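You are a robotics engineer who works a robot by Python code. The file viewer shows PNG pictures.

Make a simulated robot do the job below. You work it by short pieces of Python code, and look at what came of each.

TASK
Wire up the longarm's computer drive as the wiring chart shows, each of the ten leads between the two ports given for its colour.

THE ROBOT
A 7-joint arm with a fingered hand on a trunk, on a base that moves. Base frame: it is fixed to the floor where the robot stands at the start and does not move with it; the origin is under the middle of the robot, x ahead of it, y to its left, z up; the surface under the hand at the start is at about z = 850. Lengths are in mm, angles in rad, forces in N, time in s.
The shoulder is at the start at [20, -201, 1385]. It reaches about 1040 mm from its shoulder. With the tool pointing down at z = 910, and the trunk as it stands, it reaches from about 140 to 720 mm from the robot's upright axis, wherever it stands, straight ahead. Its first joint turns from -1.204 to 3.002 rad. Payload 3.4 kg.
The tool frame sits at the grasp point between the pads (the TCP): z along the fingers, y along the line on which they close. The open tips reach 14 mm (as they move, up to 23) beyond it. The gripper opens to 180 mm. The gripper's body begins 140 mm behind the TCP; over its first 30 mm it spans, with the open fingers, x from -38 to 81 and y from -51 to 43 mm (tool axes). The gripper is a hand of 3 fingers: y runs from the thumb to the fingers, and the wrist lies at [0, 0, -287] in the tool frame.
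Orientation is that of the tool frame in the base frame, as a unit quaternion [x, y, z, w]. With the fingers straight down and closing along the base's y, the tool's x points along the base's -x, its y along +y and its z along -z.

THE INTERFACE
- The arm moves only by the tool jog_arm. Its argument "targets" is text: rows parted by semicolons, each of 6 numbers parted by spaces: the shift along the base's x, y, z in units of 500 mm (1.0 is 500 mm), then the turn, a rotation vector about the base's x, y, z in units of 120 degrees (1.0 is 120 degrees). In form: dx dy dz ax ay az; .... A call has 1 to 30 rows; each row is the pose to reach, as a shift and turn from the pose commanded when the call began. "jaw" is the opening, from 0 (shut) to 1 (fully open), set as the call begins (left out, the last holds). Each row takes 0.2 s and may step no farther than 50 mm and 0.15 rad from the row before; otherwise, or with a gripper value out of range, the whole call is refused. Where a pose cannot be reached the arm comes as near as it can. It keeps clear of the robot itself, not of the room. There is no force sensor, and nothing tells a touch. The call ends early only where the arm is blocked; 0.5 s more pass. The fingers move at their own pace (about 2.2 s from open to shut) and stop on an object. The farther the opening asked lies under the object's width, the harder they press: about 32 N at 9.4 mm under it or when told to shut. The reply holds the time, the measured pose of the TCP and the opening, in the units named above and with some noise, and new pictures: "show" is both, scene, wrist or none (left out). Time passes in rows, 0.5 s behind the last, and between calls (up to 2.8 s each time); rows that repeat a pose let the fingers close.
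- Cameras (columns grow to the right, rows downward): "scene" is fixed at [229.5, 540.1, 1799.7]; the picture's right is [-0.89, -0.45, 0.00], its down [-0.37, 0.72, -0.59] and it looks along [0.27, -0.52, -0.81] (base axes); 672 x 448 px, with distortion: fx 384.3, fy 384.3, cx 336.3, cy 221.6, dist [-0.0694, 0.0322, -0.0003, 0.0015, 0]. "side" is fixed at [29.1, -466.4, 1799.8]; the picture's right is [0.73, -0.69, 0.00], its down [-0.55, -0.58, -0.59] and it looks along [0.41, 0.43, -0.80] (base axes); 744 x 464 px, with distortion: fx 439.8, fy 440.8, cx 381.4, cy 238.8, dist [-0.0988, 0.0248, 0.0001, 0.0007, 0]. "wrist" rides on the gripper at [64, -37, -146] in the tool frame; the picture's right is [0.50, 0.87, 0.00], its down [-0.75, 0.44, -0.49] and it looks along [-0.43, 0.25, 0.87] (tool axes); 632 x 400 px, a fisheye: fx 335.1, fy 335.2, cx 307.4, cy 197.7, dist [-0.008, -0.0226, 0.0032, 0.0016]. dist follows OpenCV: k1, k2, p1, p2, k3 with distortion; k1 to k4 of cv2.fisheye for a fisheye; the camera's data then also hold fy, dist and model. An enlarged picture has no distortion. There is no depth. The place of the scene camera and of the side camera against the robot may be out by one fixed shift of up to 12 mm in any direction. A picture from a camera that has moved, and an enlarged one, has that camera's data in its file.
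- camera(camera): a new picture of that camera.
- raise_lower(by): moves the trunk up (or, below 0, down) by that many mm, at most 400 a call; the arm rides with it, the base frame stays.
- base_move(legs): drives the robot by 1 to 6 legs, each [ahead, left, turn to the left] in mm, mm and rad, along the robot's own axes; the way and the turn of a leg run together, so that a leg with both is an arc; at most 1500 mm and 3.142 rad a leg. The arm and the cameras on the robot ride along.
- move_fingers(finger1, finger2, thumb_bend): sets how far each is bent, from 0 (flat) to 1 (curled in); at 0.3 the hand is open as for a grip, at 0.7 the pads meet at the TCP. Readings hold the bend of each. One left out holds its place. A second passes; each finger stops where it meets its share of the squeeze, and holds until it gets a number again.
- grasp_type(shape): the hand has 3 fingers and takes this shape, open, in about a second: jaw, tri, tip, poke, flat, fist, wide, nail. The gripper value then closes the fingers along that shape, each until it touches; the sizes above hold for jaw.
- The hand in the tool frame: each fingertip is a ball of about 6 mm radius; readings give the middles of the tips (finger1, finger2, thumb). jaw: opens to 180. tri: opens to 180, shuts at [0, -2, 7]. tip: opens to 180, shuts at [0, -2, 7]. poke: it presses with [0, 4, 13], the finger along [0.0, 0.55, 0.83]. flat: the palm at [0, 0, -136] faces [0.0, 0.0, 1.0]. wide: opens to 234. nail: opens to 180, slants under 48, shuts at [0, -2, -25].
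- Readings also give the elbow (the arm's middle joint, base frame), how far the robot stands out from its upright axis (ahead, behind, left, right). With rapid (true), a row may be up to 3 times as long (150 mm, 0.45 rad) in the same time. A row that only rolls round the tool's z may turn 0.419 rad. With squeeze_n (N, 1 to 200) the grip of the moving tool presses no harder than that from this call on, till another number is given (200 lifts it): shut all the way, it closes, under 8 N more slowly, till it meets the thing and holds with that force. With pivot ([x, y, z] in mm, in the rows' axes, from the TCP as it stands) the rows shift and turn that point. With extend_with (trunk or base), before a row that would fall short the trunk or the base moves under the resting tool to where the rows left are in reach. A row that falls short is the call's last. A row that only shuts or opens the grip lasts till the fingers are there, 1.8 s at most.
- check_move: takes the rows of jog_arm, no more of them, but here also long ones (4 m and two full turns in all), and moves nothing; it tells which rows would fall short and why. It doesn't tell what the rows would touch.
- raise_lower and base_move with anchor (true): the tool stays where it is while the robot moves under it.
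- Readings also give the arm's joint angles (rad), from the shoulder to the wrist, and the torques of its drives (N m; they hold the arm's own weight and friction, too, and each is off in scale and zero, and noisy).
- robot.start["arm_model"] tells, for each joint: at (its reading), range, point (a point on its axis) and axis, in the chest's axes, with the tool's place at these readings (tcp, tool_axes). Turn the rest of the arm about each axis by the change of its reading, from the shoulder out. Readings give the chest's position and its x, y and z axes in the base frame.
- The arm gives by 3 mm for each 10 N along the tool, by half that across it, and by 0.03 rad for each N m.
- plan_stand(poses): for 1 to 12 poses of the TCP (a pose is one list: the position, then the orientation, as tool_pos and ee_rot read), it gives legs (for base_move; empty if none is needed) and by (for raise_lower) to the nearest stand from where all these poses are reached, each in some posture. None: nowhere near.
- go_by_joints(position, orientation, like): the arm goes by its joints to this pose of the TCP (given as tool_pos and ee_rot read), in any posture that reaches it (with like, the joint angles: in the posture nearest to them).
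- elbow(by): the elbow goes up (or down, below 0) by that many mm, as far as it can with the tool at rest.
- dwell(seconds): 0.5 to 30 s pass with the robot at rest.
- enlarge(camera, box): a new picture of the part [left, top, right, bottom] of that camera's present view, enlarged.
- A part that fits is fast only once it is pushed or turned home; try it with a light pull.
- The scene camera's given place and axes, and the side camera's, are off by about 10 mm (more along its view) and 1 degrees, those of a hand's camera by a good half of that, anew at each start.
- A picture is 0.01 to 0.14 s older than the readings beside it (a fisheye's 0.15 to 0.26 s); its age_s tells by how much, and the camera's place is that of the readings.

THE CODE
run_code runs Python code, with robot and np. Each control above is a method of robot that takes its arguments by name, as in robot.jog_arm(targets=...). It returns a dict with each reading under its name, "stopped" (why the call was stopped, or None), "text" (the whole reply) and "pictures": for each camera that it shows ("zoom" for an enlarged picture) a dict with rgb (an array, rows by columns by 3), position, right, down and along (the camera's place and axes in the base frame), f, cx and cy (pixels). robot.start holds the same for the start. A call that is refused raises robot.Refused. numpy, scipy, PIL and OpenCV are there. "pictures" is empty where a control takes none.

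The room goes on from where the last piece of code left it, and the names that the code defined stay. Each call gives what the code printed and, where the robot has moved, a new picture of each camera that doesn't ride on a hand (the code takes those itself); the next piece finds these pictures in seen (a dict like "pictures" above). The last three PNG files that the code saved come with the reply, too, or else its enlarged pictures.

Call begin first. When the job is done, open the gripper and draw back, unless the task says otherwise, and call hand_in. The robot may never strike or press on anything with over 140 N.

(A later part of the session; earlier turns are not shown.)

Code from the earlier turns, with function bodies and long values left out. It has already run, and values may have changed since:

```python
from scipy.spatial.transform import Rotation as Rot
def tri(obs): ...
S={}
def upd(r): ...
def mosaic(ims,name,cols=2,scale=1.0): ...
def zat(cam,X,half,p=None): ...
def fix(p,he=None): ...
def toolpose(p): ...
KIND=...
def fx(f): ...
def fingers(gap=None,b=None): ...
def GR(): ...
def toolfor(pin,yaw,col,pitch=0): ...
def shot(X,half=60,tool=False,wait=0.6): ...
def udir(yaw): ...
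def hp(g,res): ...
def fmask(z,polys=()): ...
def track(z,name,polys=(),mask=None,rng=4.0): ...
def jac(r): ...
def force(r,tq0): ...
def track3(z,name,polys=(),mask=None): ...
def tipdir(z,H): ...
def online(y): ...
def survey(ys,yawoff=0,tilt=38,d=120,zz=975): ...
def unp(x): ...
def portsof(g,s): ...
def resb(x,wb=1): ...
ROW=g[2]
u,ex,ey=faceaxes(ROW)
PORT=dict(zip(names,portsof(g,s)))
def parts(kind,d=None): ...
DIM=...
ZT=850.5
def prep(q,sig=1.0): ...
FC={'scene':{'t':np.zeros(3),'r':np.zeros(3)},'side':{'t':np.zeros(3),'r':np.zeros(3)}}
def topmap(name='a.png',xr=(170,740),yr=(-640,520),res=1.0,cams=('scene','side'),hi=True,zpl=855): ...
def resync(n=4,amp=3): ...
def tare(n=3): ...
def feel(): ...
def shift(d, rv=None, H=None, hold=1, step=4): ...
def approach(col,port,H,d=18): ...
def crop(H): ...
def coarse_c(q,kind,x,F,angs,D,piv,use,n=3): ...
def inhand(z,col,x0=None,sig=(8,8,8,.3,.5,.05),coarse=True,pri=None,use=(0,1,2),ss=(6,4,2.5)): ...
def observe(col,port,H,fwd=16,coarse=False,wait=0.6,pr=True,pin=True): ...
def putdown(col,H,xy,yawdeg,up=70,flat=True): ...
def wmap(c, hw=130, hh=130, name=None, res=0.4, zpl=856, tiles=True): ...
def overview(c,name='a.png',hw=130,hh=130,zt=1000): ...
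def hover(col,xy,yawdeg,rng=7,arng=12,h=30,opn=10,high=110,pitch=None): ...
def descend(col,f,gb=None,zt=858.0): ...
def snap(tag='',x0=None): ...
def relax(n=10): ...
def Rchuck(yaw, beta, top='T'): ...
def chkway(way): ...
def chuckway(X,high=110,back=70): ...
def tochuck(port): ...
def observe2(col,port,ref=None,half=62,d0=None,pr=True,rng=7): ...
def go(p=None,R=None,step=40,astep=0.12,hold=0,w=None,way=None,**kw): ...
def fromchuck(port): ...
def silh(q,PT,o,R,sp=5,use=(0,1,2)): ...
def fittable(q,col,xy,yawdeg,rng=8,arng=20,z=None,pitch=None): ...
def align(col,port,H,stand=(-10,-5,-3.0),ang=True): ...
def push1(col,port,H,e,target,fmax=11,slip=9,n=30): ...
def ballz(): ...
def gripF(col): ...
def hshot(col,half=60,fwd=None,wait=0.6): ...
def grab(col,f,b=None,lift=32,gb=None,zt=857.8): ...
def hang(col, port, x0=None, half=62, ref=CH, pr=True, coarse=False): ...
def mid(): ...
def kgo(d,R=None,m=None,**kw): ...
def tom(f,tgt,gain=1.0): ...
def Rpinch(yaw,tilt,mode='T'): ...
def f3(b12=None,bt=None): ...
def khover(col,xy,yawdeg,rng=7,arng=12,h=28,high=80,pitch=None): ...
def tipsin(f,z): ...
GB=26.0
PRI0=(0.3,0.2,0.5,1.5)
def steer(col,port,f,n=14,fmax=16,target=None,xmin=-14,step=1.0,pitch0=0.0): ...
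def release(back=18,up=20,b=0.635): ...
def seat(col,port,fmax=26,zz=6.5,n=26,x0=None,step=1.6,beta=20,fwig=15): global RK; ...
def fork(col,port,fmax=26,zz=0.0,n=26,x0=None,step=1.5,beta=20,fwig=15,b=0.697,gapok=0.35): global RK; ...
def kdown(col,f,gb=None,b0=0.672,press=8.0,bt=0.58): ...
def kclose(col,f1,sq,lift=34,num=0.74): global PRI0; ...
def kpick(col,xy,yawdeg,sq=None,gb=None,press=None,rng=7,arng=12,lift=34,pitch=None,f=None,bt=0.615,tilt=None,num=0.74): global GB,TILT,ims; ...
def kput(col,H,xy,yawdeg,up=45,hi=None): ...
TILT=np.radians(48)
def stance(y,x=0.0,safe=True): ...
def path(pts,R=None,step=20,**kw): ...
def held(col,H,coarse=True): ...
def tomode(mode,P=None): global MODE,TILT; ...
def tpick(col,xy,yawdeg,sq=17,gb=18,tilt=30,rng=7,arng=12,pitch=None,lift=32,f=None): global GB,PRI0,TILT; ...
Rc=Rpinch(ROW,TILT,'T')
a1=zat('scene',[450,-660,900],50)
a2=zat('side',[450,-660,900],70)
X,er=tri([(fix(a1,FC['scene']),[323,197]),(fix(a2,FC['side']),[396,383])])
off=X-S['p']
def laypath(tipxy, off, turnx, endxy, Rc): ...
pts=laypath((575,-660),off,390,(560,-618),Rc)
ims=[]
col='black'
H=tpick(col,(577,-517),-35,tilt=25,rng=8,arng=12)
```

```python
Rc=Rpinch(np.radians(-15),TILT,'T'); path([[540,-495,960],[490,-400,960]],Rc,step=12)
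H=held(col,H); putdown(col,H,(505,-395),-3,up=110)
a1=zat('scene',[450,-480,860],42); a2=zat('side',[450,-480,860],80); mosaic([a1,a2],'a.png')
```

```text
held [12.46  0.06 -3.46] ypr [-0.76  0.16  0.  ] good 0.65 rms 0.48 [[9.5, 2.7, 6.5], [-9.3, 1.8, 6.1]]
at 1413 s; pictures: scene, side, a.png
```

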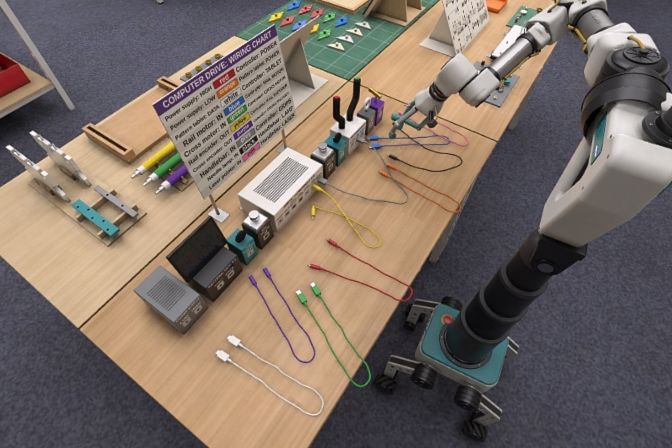

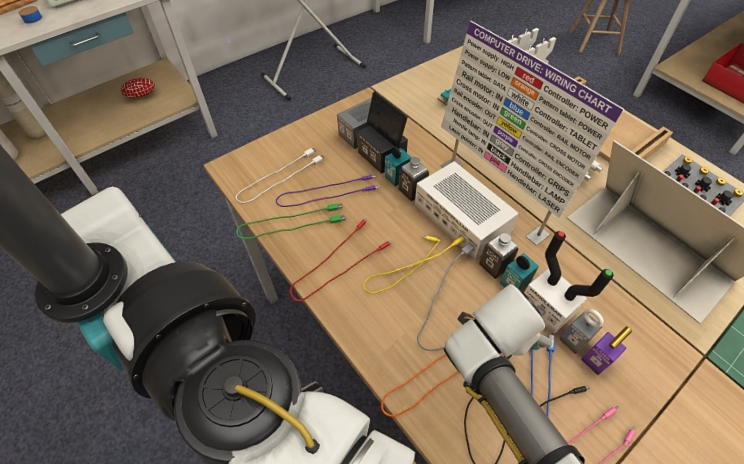

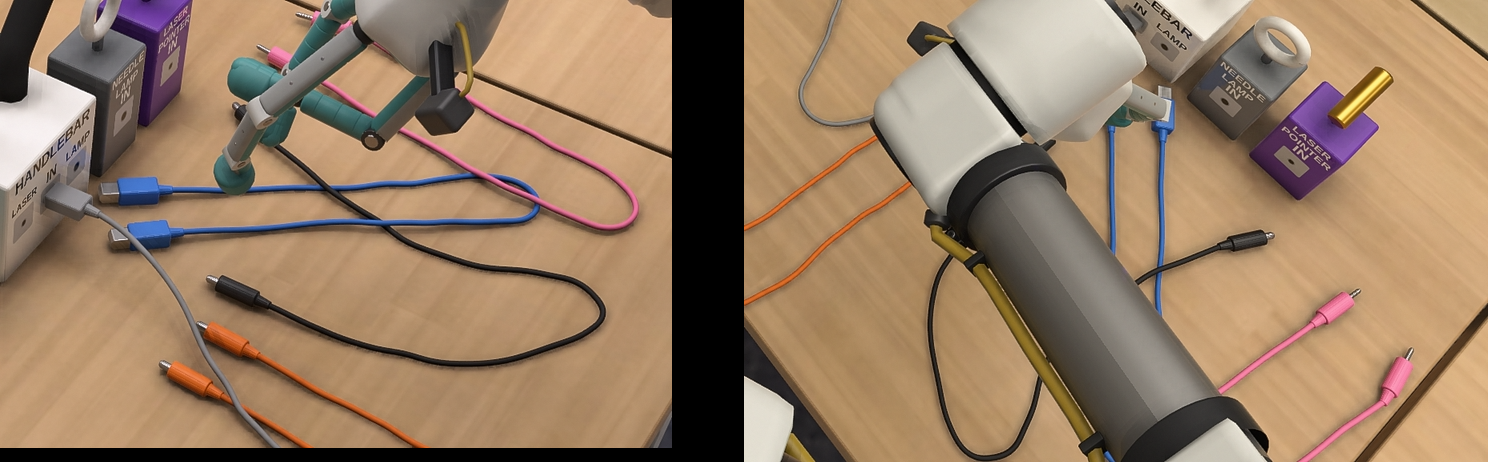

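```python
H=tpick(col,(557,-565),-33,tilt=25,rng=8,arng=14,lift=30)
Rc=Rpinch(np.radians(10),TILT,'T'); path([[530,-510,893],[515,-472,890]],Rc,step=8)
H=held(col,H); putdown(col,H,(532,-464),28,up=110)
path([[500,-420,1080]],Rpinch(ROW,TILT,'T'))
a1=zat('scene',[450,-480,860],42); mosaic([a1,H['im']],'b.png')
```

```text
hover [ 558.14 -559.4   856.45] ypr [-32.92  -0.01  -0.  ] good 0.50 rms 0.29 sync [-0.01 -0.26  0.53] elbow [158.7, -644.8, 1336.3]
held [ 9.22 -0.5  -5.15] ypr [-1.95 18.31 -0.  ] good 0.06 rms 0.47 [-0.2 -2.1] [[-0.6, 6.0, 4.8], [-1.0, -5.1, 1.7]] [0.71, 0.73]
held [ 9.62 -0.45 -5.47] ypr [-2.2 18.6 -0. ] good 0.10 rms 0.48 [[-0.6, 6.0, 4.8], [-1.0, -5.1, 1.7]]
at 1446 s; pictures: scene, side, a.png, b.png
```

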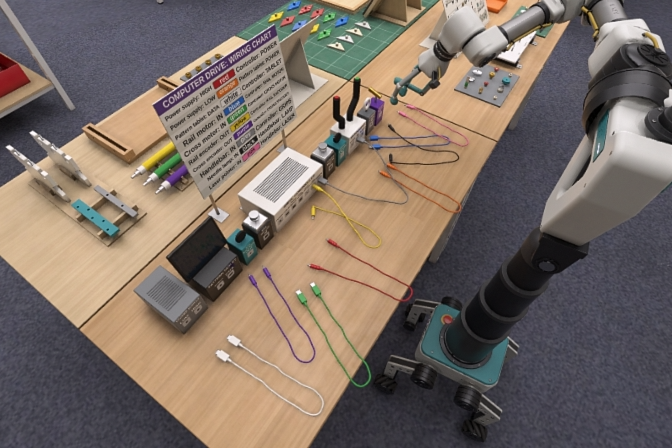

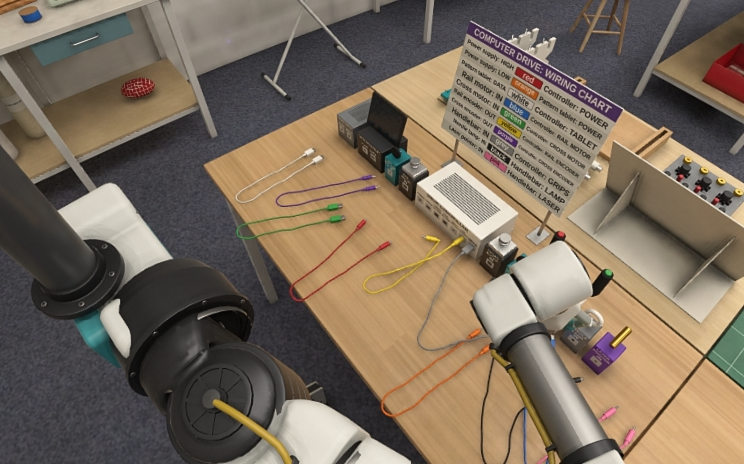

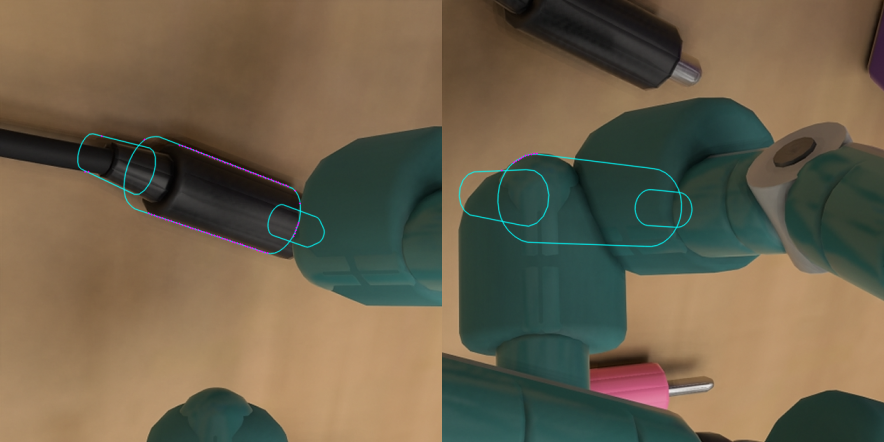

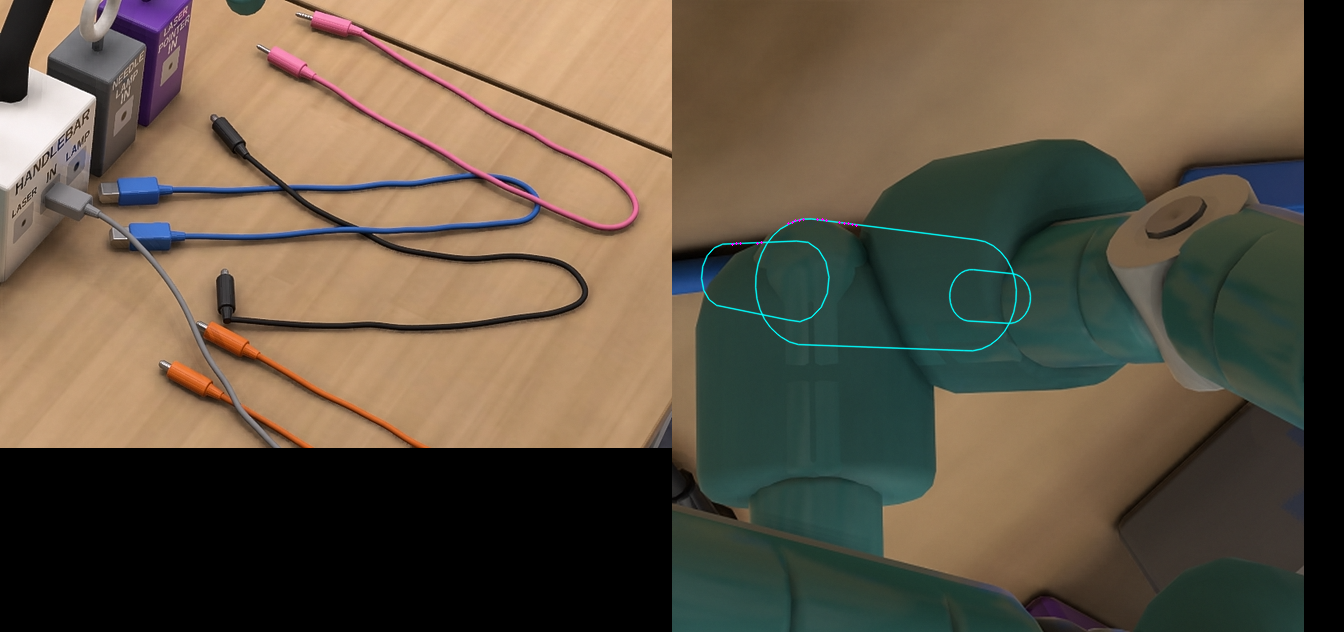

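```python
def hover(col,xy,yawdeg,rng=7,arng=12,h=34,opn=10,high=100,pitch=None):
    yaw=np.radians(yawdeg); o=np.array([xy[0],xy[1],ZT+6])
    P,R=toolfor(o-GB*udir(yaw)+[0,0,high],yaw,col); way=[(np.r_[S['p'][:2],max(S['p'][2],P[2])],S['R']),(P,R)]; t=chkway(way+[(P-[0,0,high],R)])
    if not t.startswith('every'): print(t); raise Exception('reach')
    go(way=way); fingers(b=0.55)
    P,R=toolfor(o-GB*udir(yaw)+[0,0,h],yaw,col); go(P,R,step=20,hold=1); d=resync()
    p,z=shot(o-10*udir(yaw),64); f=fittable(fix(z),col,xy,yawdeg,rng=rng,arng=arng,pitch=pitch); print('hover',fx(f),'sync',d,'elbow',S['last']['elbow'])
    f['full']=p; f['pitch']=pitch; return f
def tpick(col,xy,yawdeg,sq=16,gb=20,tilt=30,rng=8,arng=14,pitch=None,lift=32,f=None,opn=10):
    global GB,TILT,PRI0
    tomode('T'); S['gw']=None; GB=gb; TILT=np.radians(tilt); PRI0=(0,-2.5,0.7,1.5)
    f=f or hover(col,xy,yawdeg,rng=rng,arng=arng,pitch=pitch)
    if f['good']<0.6: mosaic([f['im'],f['full']],'a.png'); raise Exception('poor fit')
    fingers(gap=DIM[KIND[col]]['w']+opn); go(hold=1,squeeze_n=sq); H=grab(col,f,b=0.72,lift=lift); H['pri']=PRI0; H['from']=f
    mosaic([f['im'],H['im']],'a.png',scale=0.7); T=np.array(S['last']['fingertips'][:2])
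    if T[0,0]-T[1,0]<16 or H['good']<0.3: raise Exception('empty')
    return H
path([[480,-300,1080]],Rpinch(ROW,TILT,'T'))
topmap('b.png',xr=(240,660),yr=(-720,-260),res=0.6,cams=('scene',))
```

```text
at 1451 s; pictures: scene, side, b.png
```

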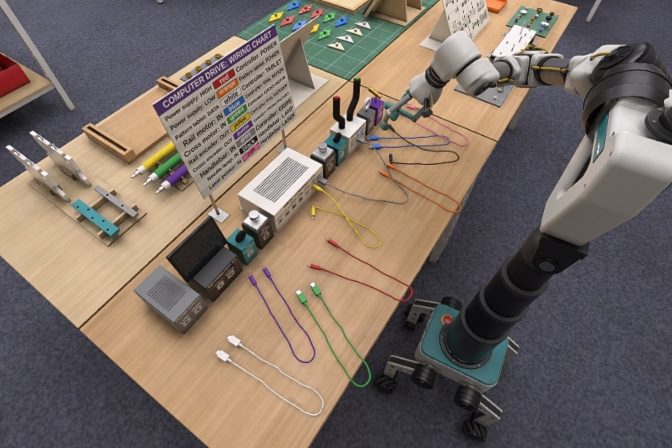

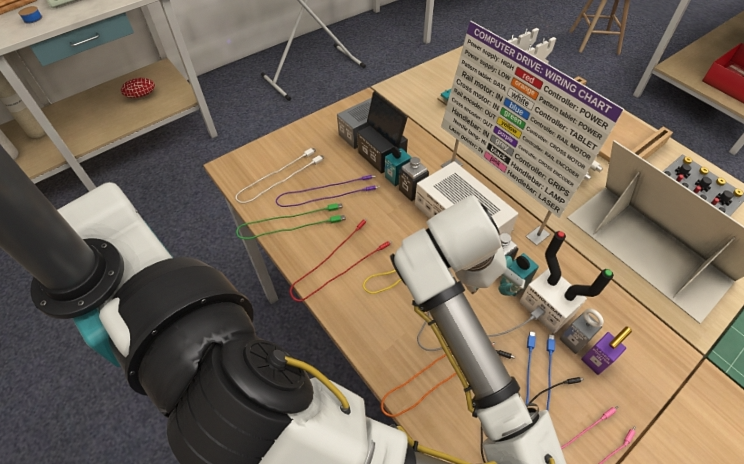

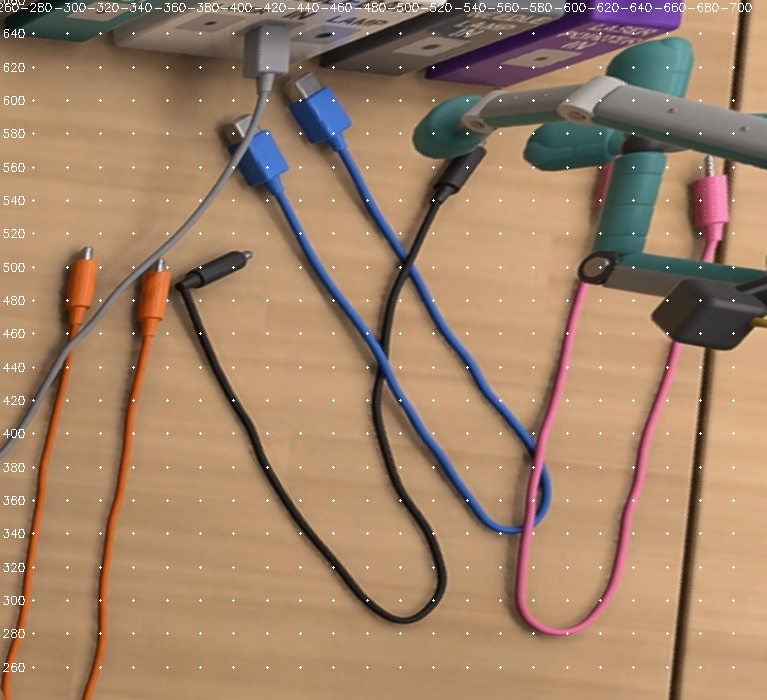

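```python
H=tpick(col,(568,-547),-40,tilt=25,rng=8,arng=14,lift=30)
Rc=Rpinch(np.radians(5),TILT,'T'); path([[540,-505,893],[522,-468,890]],Rc,step=8)
H=held(col,H); putdown(col,H,(540,-459),25,up=110)
path([[480,-300,1080]],Rpinch(ROW,TILT,'T'))
a1=zat('scene',[450,-480,860],42); mosaic([a1,H['im']],'b.png')
```

```text
hover [ 568.8  -541.84  856.45] ypr [-35.86  -0.01   0.  ] good 0.83 rms 0.38 sync [ 0.47 -0.55  0.83] elbow [122.0, -599.5, 1186.4]
held [16.96  0.24 -3.35] ypr [ 2.49 -0.89  0.  ] good 0.55 rms 0.52 [-0.5 -3.6] [[8.9, 2.3, 6.0], [-10.3, 4.0, 5.9]] [0.69, 0.68]
held [17.04  0.15 -3.36] ypr [ 2.31 -1.3  -0.  ] good 0.50 rms 0.55 [[8.9, 2.3, 6.0], [-10.3, 4.0, 5.9]]
at 1482 s; pictures: scene, side, a.png, b.png
```

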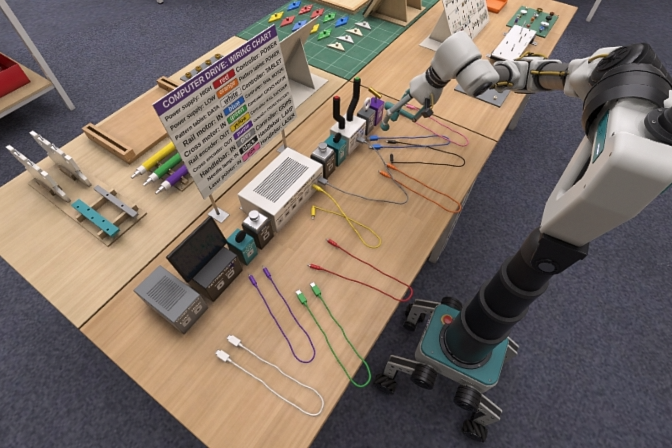

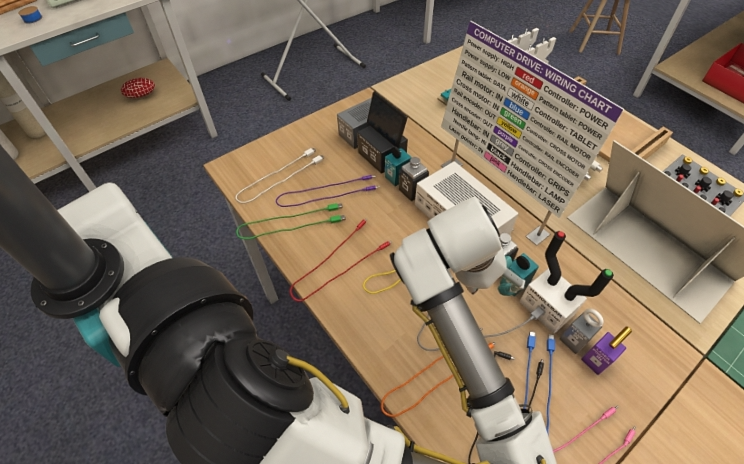

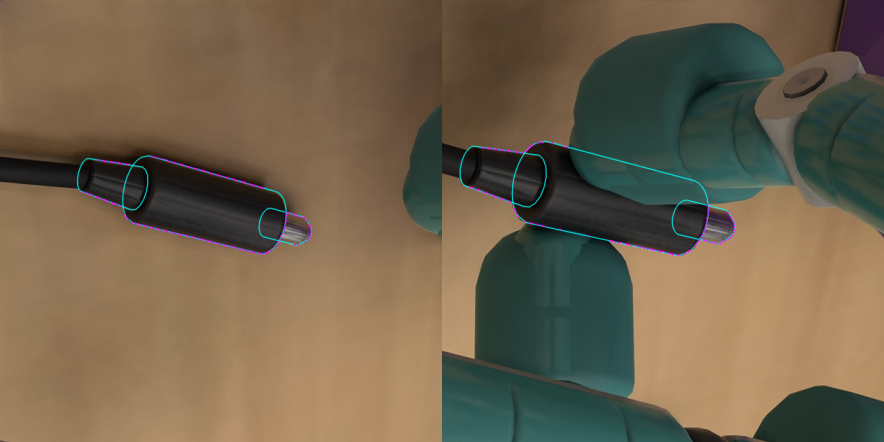

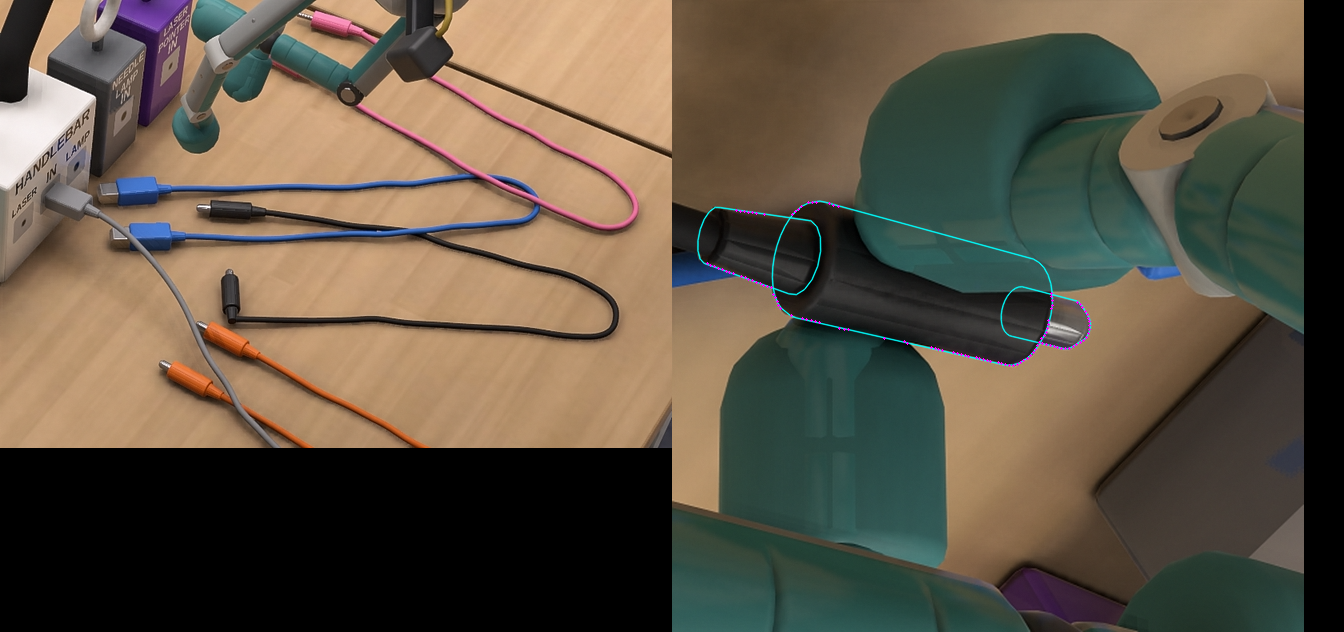

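```python
path([[520,-520,1000]],Rpinch(ROW,np.radians(30),'T'),step=40); stance(490); print(resync())
col,port='red','POWER'
H=tpick(col,(527,13),-8,sq=17,gb=22,tilt=33)
```

```text
base [3.1, 491.0, -0.003] tool [519.5, 51.6, 998.7] elbow [51.8, -88.8, 1315.2]
[-1.09  1.7   1.11]
hover [526.81  13.1  856.45] ypr [-8.7  -0.04 -0.  ] good 0.98 rms 0.37 sync [-0.08 -2.06  0.05] elbow [34.9, -85.5, 1293.7]
held [22.88  1.34 -8.54] ypr [ 3.19 13.79 -0.  ] good 0.08 rms 0.49 [ 0.1 -2.9] [[-0.6, -5.6, 0.9], [-4.5, 2.5, 6.2]] [0.73, 0.7]
Traceback (most recent call last):
  File "code138", line 3, in <module>
    H=tpick(col,(527,13),-8,sq=17,gb=22,tilt=33)
  File "code136", line 16, in tpick
    if T[0,0]-T[1,0]<16 or H['good']<0.3: raise Exception('empty')
                                          ^^^^^^^^^^^^^^^^^^^^^^^^
Exception: empty
at 1508 s; pictures: scene, side, a.png
```

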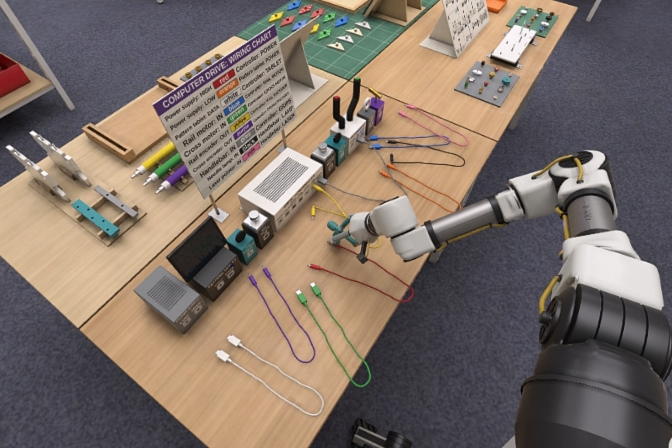

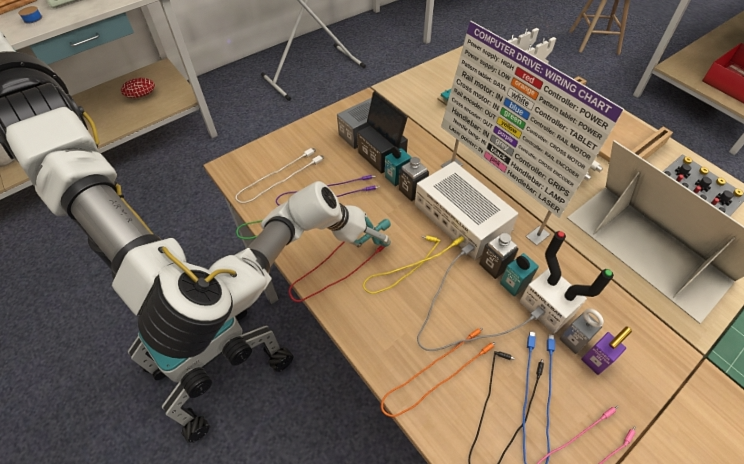

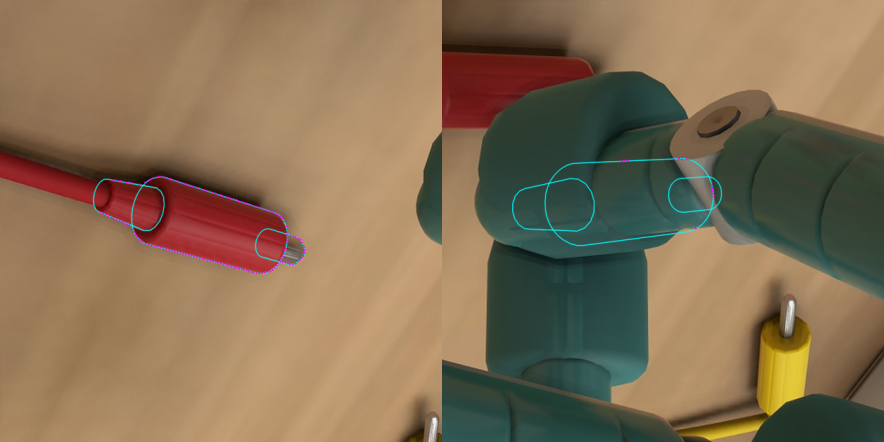

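```python
def tpick(col,xy,yawdeg,sq=14,gb=19,tilt=30,rng=8,arng=14,pitch=None,lift=32,f=None,opn=9,num=0.70,zt=857.5):
    global GB,TILT,PRI0
    tomode('T'); S['gw']=None; GB=gb; TILT=np.radians(tilt); PRI0=(0,-2.5,0.7,1.5)
    f=f or hover(col,xy,yawdeg,rng=rng,arng=arng,pitch=pitch)
    if f['good']<0.6: mosaic([f['im'],f['full']],'a.png'); raise Exception('poor fit')
    fingers(gap=DIM[KIND[col]]['w']+opn); go(hold=1,squeeze_n=sq); tare(1)
    descend(col,f,gb,zt); p,z=hshot(col); f1=fittable(fix(z),col,f['o'][:2],np.degrees(f['x'][3]),rng=2,arng=4,z=f['o'][2]); print('down',fx(f1),np.round(tipsin(f1,z)[:2],1).tolist(),np.round(feel(),1))
    fingers(b=num); r=upd(robot.dwell(seconds=0.6)); p,z2=hshot(col,wait=0); print('closed',r['fingertips'][:2],np.round(feel(),1))
    go(S['p']+[0,0,6],step=2); r=go(S['p']+[0,0,lift-6],step=6,hold=2)
    p,z=hshot(col); H=inhand(z,col,[gb-2.5,0,-2.5,0,f['x'][4],0],pri=PRI0); print('held',fx(H),np.round(H['at'],1),r['fingertips'][:2],r['bend'][:2]); H['pri']=PRI0; H['from']=f
    mosaic([f['im'],f1['im'],z2,H['im']],'a.png',cols=4,scale=0.6); T=np.array(S['last']['fingertips'][:2])
    if T[0,0]-T[1,0]<16 or H['good']<0.3: raise Exception('empty')
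    return H
fingers(b=0.55); H=tpick(col,(527,15),0,arng=24,rng=10)
```

```text
hover [520.08  16.39 856.46] ypr [ 3.79 -0.01 -0.03] good 0.97 rms 0.47 sync [ 0.55  0.97 -0.2 ] elbow [39.0, -84.7, 1293.9]
down [519.23  18.8  856.45] ypr [ 3.84  0.21 -0.  ] good 0.90 rms 0.43 [[-16.1, 15.2, 1.4], [-15.9, -18.7, 0.6]] [-0.5  0.2  0. ]
closed [[13.2, 7.7, 10.1], [-4.8, 3.3, 6.7]] [-0.2  2.4 -6.3]
held [14.11 -3.18 -7.47] ypr [-15.31  16.03   0.  ] good 0.25 rms 0.52 [ 0.7 -3.4] [[14.9, 7.3, 11.5], [-4.5, 0.5, 7.0]] [0.65, 0.71]
Traceback (most recent call last):
  File "code139", line 14, in <module>
    fingers(b=0.55); H=tpick(col,(527,15),0,arng=24,rng=10)
                       ~~~~~^^^^^^^^^^^^^^^^^^^^^^^^^^^^^^^
  File "code139", line 12, in tpick
    if T[0,0]-T[1,0]<16 or H['good']<0.3: raise Exception('empty')
                                          ^^^^^^^^^^^^^^^^^^^^^^^^
Exception: empty
at 1529 s; pictures: scene, side, a.png
```

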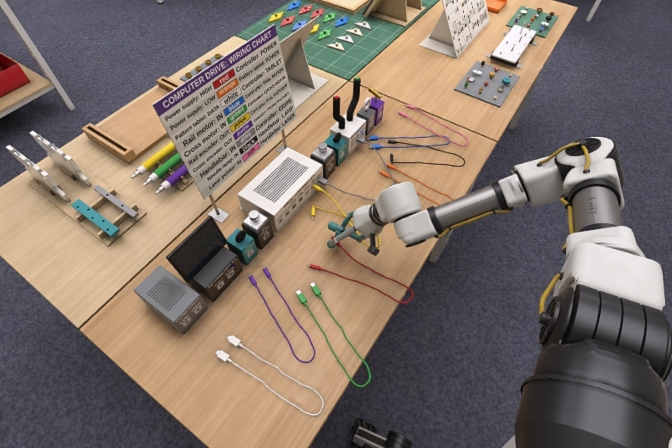

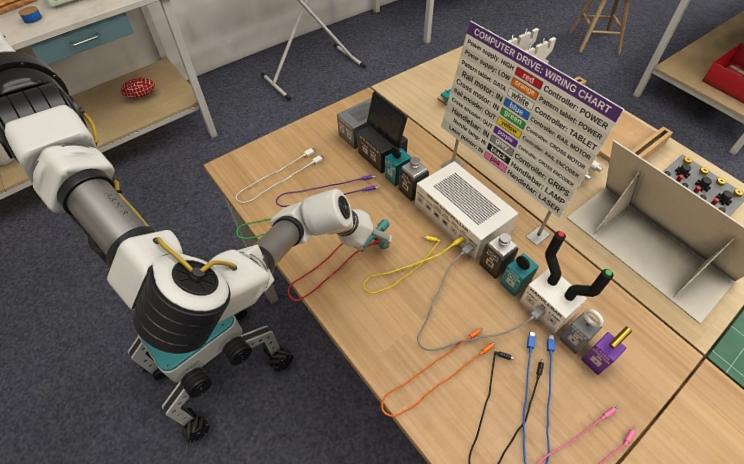

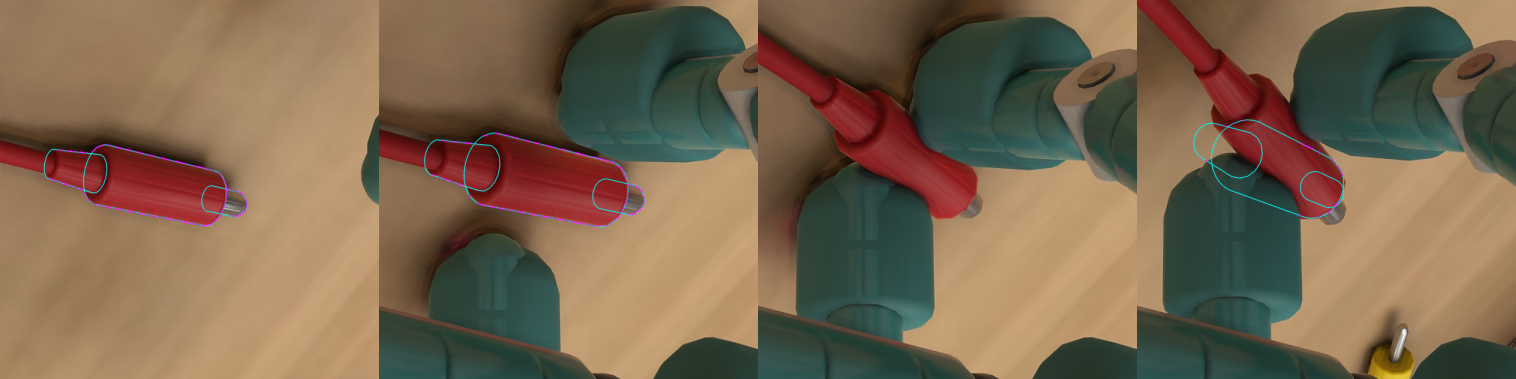

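```python
R=Rot.from_rotvec([0,0,np.radians(28)])*S['R']; go(S['p']+[0,0,-10],R,step=6,astep=0.08)
go(S['p']+[0,0,ZT+8.5-ballz().min()],step=4,hold=1); fingers(gap=26); go(S['p']+[0,0,35],step=8)
def zerr(n=3):
    e=[]
    for i in range(n):
        p=robot.camera(camera='wrist')['pictures']['wrist']; e.append(toolpose(p)[0]-S['p'])
    e.append(np.array(S['last']['tool_pos'])-S['p']); return np.mean(e,0)
def descend(col,f,gb=None,zt=858.8):
    gb=gb or GB; yaw=f['x'][3]; pin=f['o']+f['R'].apply([-gb,0,0]); zt=max(zt,pin[2]+1.5); pin[2]=zt+9
    P,R=toolfor(pin+[0,0,14],yaw,col); go(P,R,step=8); P=P-[0,0,14]; go(P,R,step=8,hold=1)
    p,z=hshot(col); f0=fittable(fix(z),col,f['o'][:2],np.degrees(yaw),rng=3,arng=4,z=f['o'][2],pitch=None if f.get('pitch') is None else [np.degrees(f['x'][4])]); e1=zerr(1)[2]
    if f0['good']>0.35:
        tp,tR=toolpose(z); d=f0['o']+f0['R'].apply([-gb,0,0])-(tp+tR.apply(gripF(col)[0])); d[2]=0
        if np.linalg.norm(d)<5: P=P+0.7*d
    go(P+[0,0,-5],R,step=5,hold=1); e2=zerr(1)[2]
    go(P+[0,0,-7-(e1+e2)/2],R,step=5,hold=1); e3=zerr(1)[2]; e=(e1+e2+e3)/3
    go(P+[0,0,-9-e],R,step=5,hold=1); print('zerr',np.round([e1,e2,e3],1))
fingers(b=0.55); H=tpick(col,(520,16),0,arng=28,rng=12,zt=858.8)
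```

```text
hover [511.2   23.23 856.45] ypr [ 3.08  0.04 -0.01] good 0.96 rms 0.38 sync [-1.04 -0.37 -0.86] elbow [43.9, -88.9, 1321.1]
zerr [-0.2  0.9  0.3]
down [511.32  23.37 856.45] ypr [ 3.26  0.17 -0.01] good 0.95 rms 0.44 [[-16.1, 17.4, 2.7], [-16.9, -16.9, 3.1]] [ 0.4  0.2 -0.8]
closed [[8.7, 5.5, 9.3], [-9.2, 5.0, 8.8]] [ 0.6  0.2 -5.7]
held [17.65 -0.02 -4.78] ypr [0.78 0.19 0.  ] good 0.58 rms 0.46 [-0.3 -4.7] [[9.4, 3.5, 9.7], [-9.2, 5.0, 8.8]] [0.68, 0.67]
at 1555 s; pictures: scene, side, a.png
```

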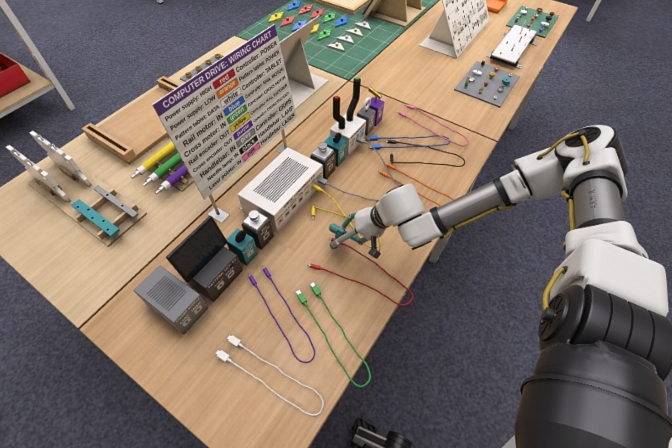

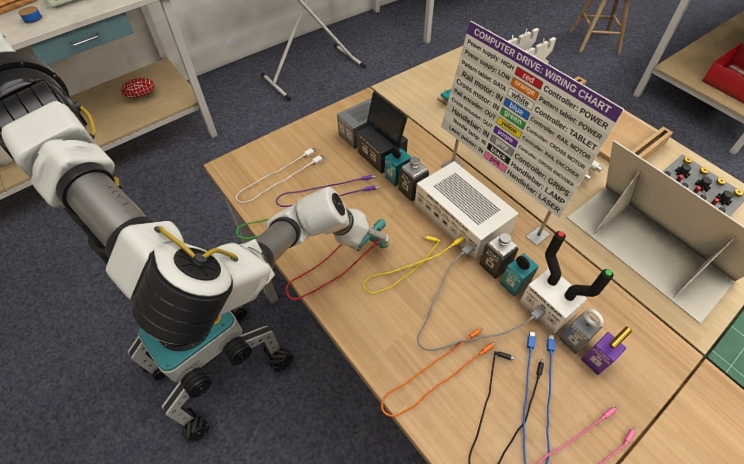

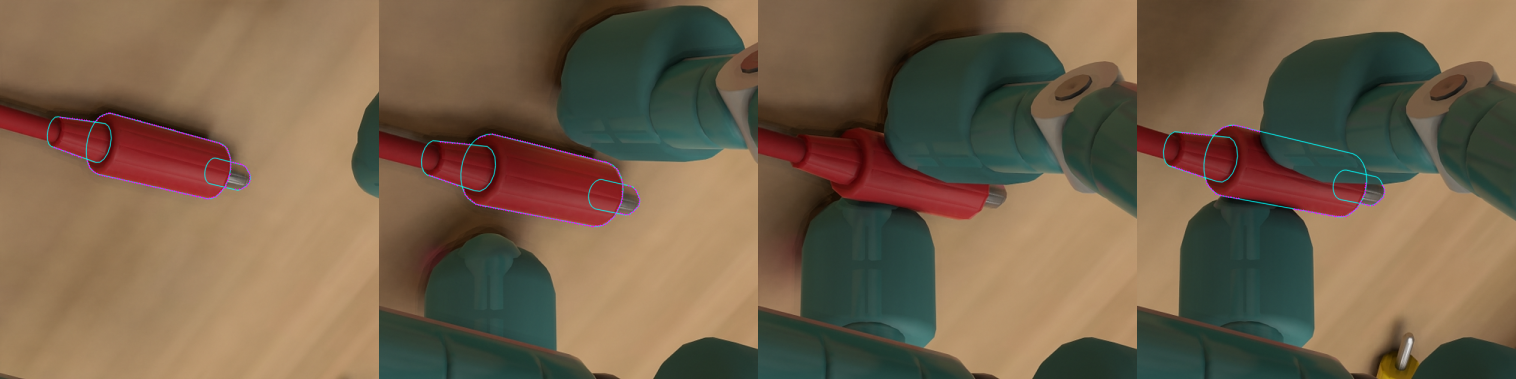

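```python
def toport(col,port,H,d=18,high=None):
    global PRI0
    P,R=approach(col,port,H,d=d); way=[]
    if high: way+=[(np.r_[S['p'][:2]-[15,0],high],S['R']),(np.r_[P[:2]-35*u[:2],high],R)]
    else: way+=[(np.r_[S['p'][:2],max(S['p'][2],P[2])],S['R'])]
    way+=[(P-14*u+[0,0,4],R)]; t=chkway(way+[(P,R),(P+28*u,R)])
    if not t.startswith('every'): print(t); raise Exception('reach')
    go(way=way,step=16,astep=0.07); go(P,R,step=6,hold=1); d_=resync(); tare(2)
    PRI0=(H['at'][0]*0.5,H['at'][1],0.5,1.5); return align(col,port,H)
H,e,a=toport(col,port,H)
H,e,a=push1(col,port,H,e,6.5,fmax=9,slip=4)
```

```text
e [-17.98   1.21   0.14] ang [ 1.3 -0.2  0.1] hand 17.8 [-0.5 -5.1] [ 1.8 -0.2] g 0.54 ncc 0.97 F [ 0.4 -0.  -0.6]
e [-10.25  -0.13  -0.05] ang [ 0.1 -0.3  0.3] hand 17.8 [-0.5 -5.1] [ 2.1 -0.5] g 0.55 ncc 0.97 F [-0.9  0.3  0.8]
e [-4.65 -0.24  0.26] ang [ 0.2 -0.3  0.3] hand 17.7 [-0.5 -5.1] [ 2.1 -0.6] g 0.57 ncc 0.97 F [-0.   0.2  0.1]
e [-3.02  0.03 -0.65] ang [ 0.  -0.2  0.2] hand 17.7 [-0.5 -5.1] [ 2.1 -0.5] g 0.55 ncc 0.97 F [-0.   0.2  0.1]
e [-2.48  0.48  0.02] ang [ 0.1 -0.3  0.2] hand 17.8 [-0.5 -5.1] [ 2.  -0.5] g 0.57 ncc 0.97 F [-0.2  0.2  0.3]
e [-1.33  0.04  0.51] ang [ 0.1 -0.2  0.2] hand 17.7 [-0.5 -5.1] [ 2.  -0.4] g 0.57 ncc 0.98 F [-0.6  0.4  0.9]
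e [-0.57 -0.12 -0.24] ang [ 0.1 -0.3  0.2] hand 17.7 [-0.5 -5.1] [ 2.1 -0.4] g 0.54 ncc 0.98 F [-0.2  0.4  0.2]
e [0.06 0.15 0.24] ang [0.  0.2 0.2] hand 16.8 [-0.3 -5.1] [2. 0.] g 0.54 ncc 0.98 F [0.2 0.4 0.9]
e [0.48 0.18 0.29] ang [-0.2 -0.1  0.3] hand 16.2 [-0.3 -5.1] [ 1.8 -0.3] g 0.54 ncc 0.98 F [1.2 0.3 0.4]
e [0.62 0.26 0.39] ang [-0.4 -0.2  0.3] hand 15.7 [-0.3 -5.2] [ 1.6 -0.4] g 0.53 ncc 0.98 F [ 2. -0. -0.]
e [0.87 0.32 0.49] ang [0.5 0.6 0.2] hand 14.8 [-0.  -5.2] [2.5 0.2] g 0.51 ncc 0.99 F [ 2.9 -0.   0.3]
e [1.21 0.36 0.56] ang [ 1.  -1.2  0.2] hand 14.1 [-0.1 -5.2] [ 2.9 -1.6] g 0.48 ncc 0.98 F [ 3.4 -0.   0.6]
e [1.54 0.37 0.58] ang [ 0.3 -1.3  0.2] hand 12.9 [-0.1 -5.2] [ 2.4 -1.7] g 0.46 ncc 0.98 F [3.8 0.1 1. ]
[[7.9, 0.9, 7.5], [-9.9, 1.9, 9.3]]
at 1579 s; pictures: scene, side, a.png
```

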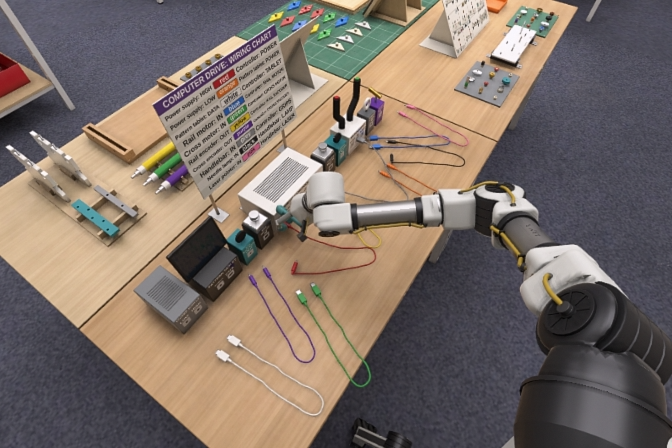

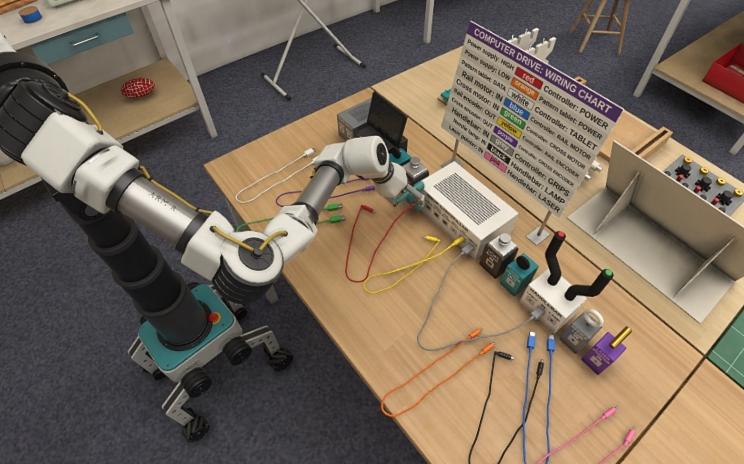

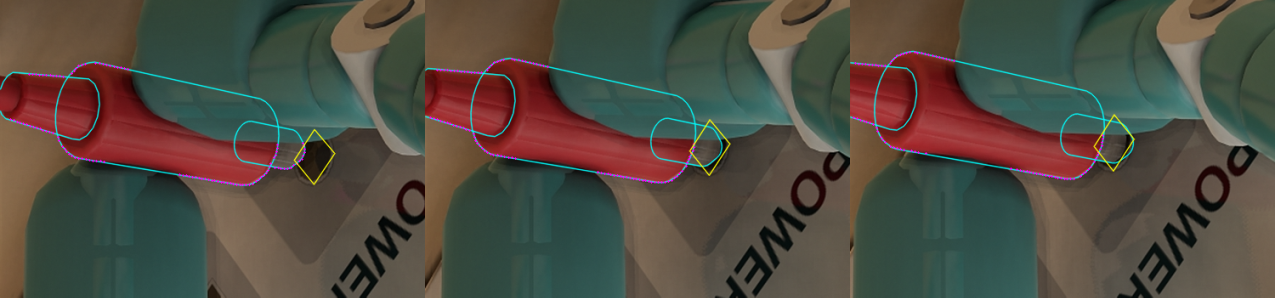

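```python
def wpush(col,port,H,e,a,target,n=16,fhold=5.0,amp=4.0,xmin=7.5,step=0.9):
    ims=[]; l=DIM[KIND[col]]['l']; W=[(1,0),(-1,0),(0,1),(0,-1)]
    for i in range(n):
        L=H['x'][0]+l; w=np.array(W[i%4])*amp*(H['F'][0]>2.5); da=np.radians(np.clip(w-a[:2],-8,8))
        shift([step if H['F'][0]<fhold else 0.25,-da[0]*L,da[1]*L]); H['x'][3:5]+=da*0.8; H,e,a=observe(col,port,H,pin=False,coarse=True); ims.append(crop(H))
        if e[0]>target or H['x'][0]<xmin or H['good']<0.25: break
    print(S['last']['fingertips'][:2]); mosaic([ims[0],ims[len(ims)//2],ims[-1]],'a.png',cols=3,scale=0.85); return H,e,a
H['pri']=(-0.1,-5.2,0.5,1.0)
H,e,a=wpush(col,port,H,e,a,6.0,n=12)
```

```text
e [1.94 0.42 0.61] ang [ 3.2 -1.6  0.3] hand 12.7 [-0.3 -6. ] [ 5.2 -1.9] g 0.47 ncc 0.98 F [ 4.5 -0.2  0.5]
e [2.01 0.46 0.69] ang [-0.6  0.4  0.1] hand 12.1 [-0.5 -5.7] [ 1.5 -0. ] g 0.45 ncc 0.97 F [3.8 0.7 1. ]
e [2.01 0.65 0.97] ang [-1.2  2.3  0.2] hand 11.2 [-0.3 -5.9] [0.9 2. ] g 0.37 ncc 0.96 F [4.6 0.2 0.8]
e [2.46 0.4  0.66] ang [-1.3 -3.2  0.1] hand 10.8 [-0.4 -5.7] [ 0.7 -3.6] g 0.39 ncc 0.96 F [ 5.7 -0.1 -0.3]
e [2.58 0.47 0.75] ang [ 0.2 -2.6  0.3] hand 10.1 [-0.1 -6.4] [ 2.2 -2.9] g 0.38 ncc 0.97 F [ 2.5  0.6 -0.6]
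e [2.04 2.81 5.27] ang [  5.7 -15.3   0.3] hand 8.8 [ 0.7 -7.3] [  7.7 -15.5] g 0.26 ncc 0.97 F [ 2.7 -0.3 -0.6]
e [-10.02   2.48   5.1 ] ang [ 11.3 -30.3   0.3] hand -4.8 [ 1.1 -7.3] [ 13.4 -30.4] g 0.21 ncc 0.91 F [-0.4  1.9 -1.3]
[[3.1, 2.6, 7.4], [-4.7, 4.2, 8.2]]
at 1587 s; pictures: scene, side, a.png
```

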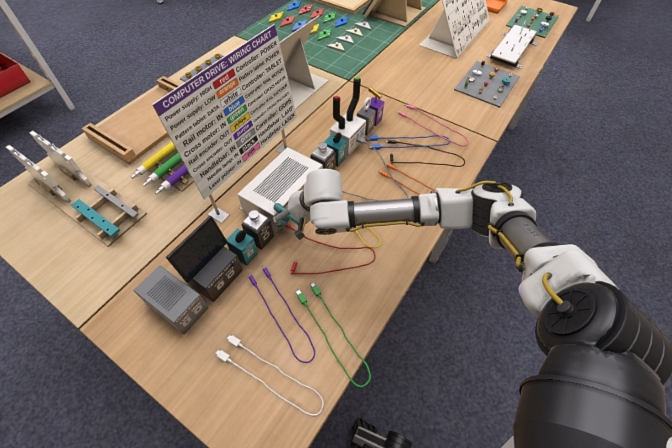

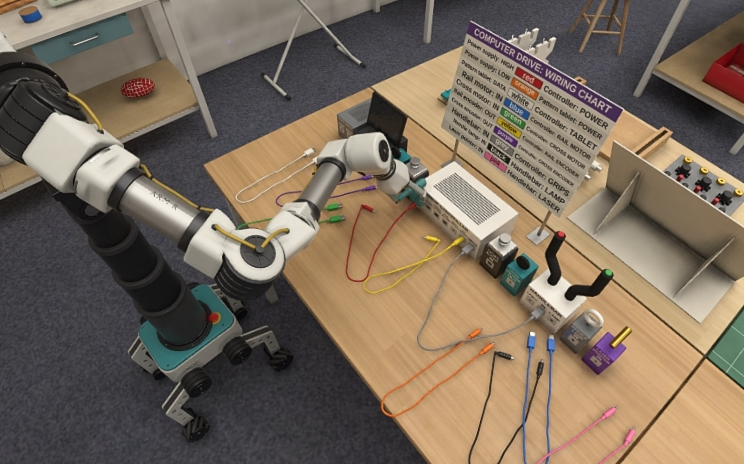

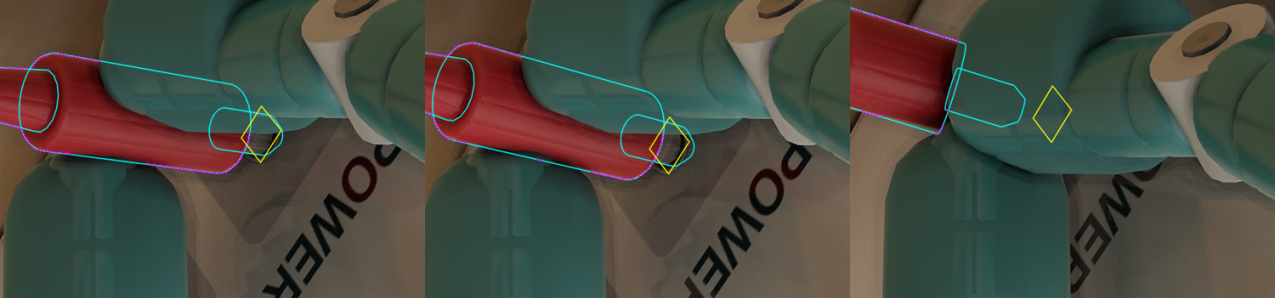

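```python
z2=zat('scene',PORT[port]-14*u,16); z3=zat('side',PORT[port]-14*u,18); p,z=shot(PORT[port]-20*u-[0,0,10],80)
mosaic([z2,z3,z],'a.png',cols=3,scale=0.75)
```

```text
at 1588 s; pictures: scene, side, a.png
```

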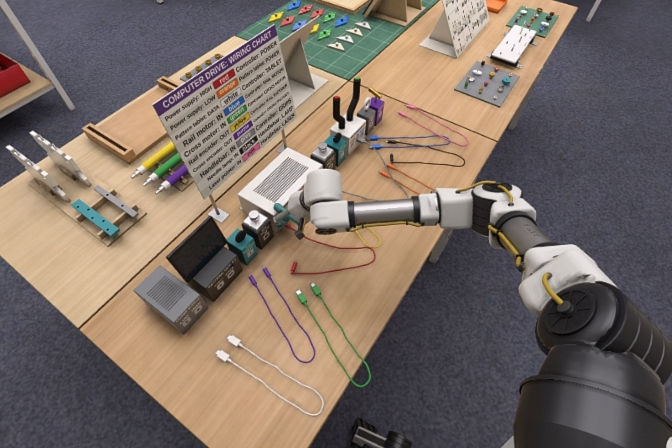

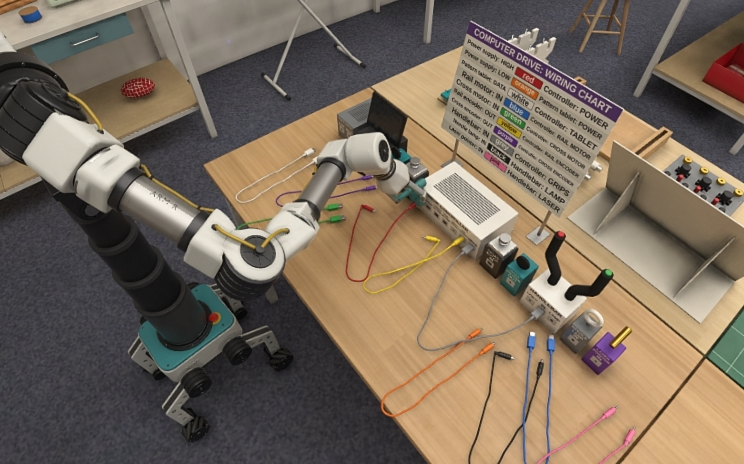

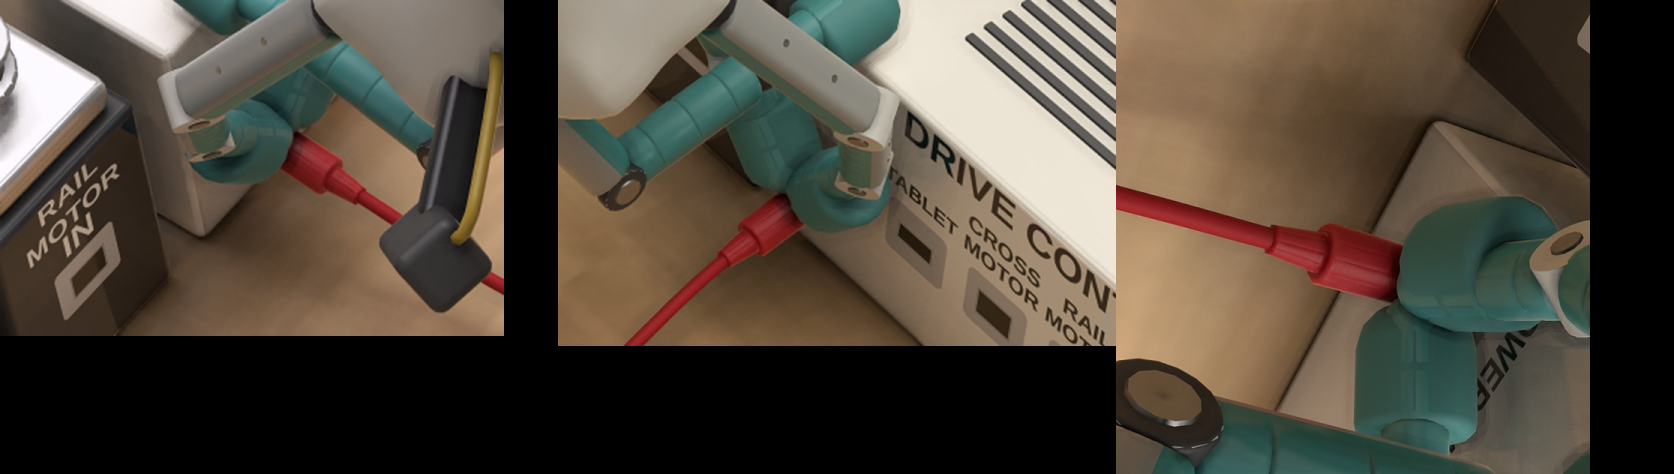

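```python
fingers(gap=24); shift([-14,0,16],step=4)
f=hang(col,port,[-7,0,-3,0,np.radians(-22),0],half=60,coarse=True); z2=zat('scene',PORT[port]-14*u,16); mosaic([f['im'],z2],'a.png')
```

```text
depth 3.1 ang [ 0.5 -5.9  0.2] tips [[-14.1, 20.6, 31.2], [-14.9, -17.3, 29.8], [5.4, 0.9, 88.9]] g 0.99 ncc 0.96 F [-0.1  0.3  0.2]
at 1591 s; pictures: scene, side, a.png
```

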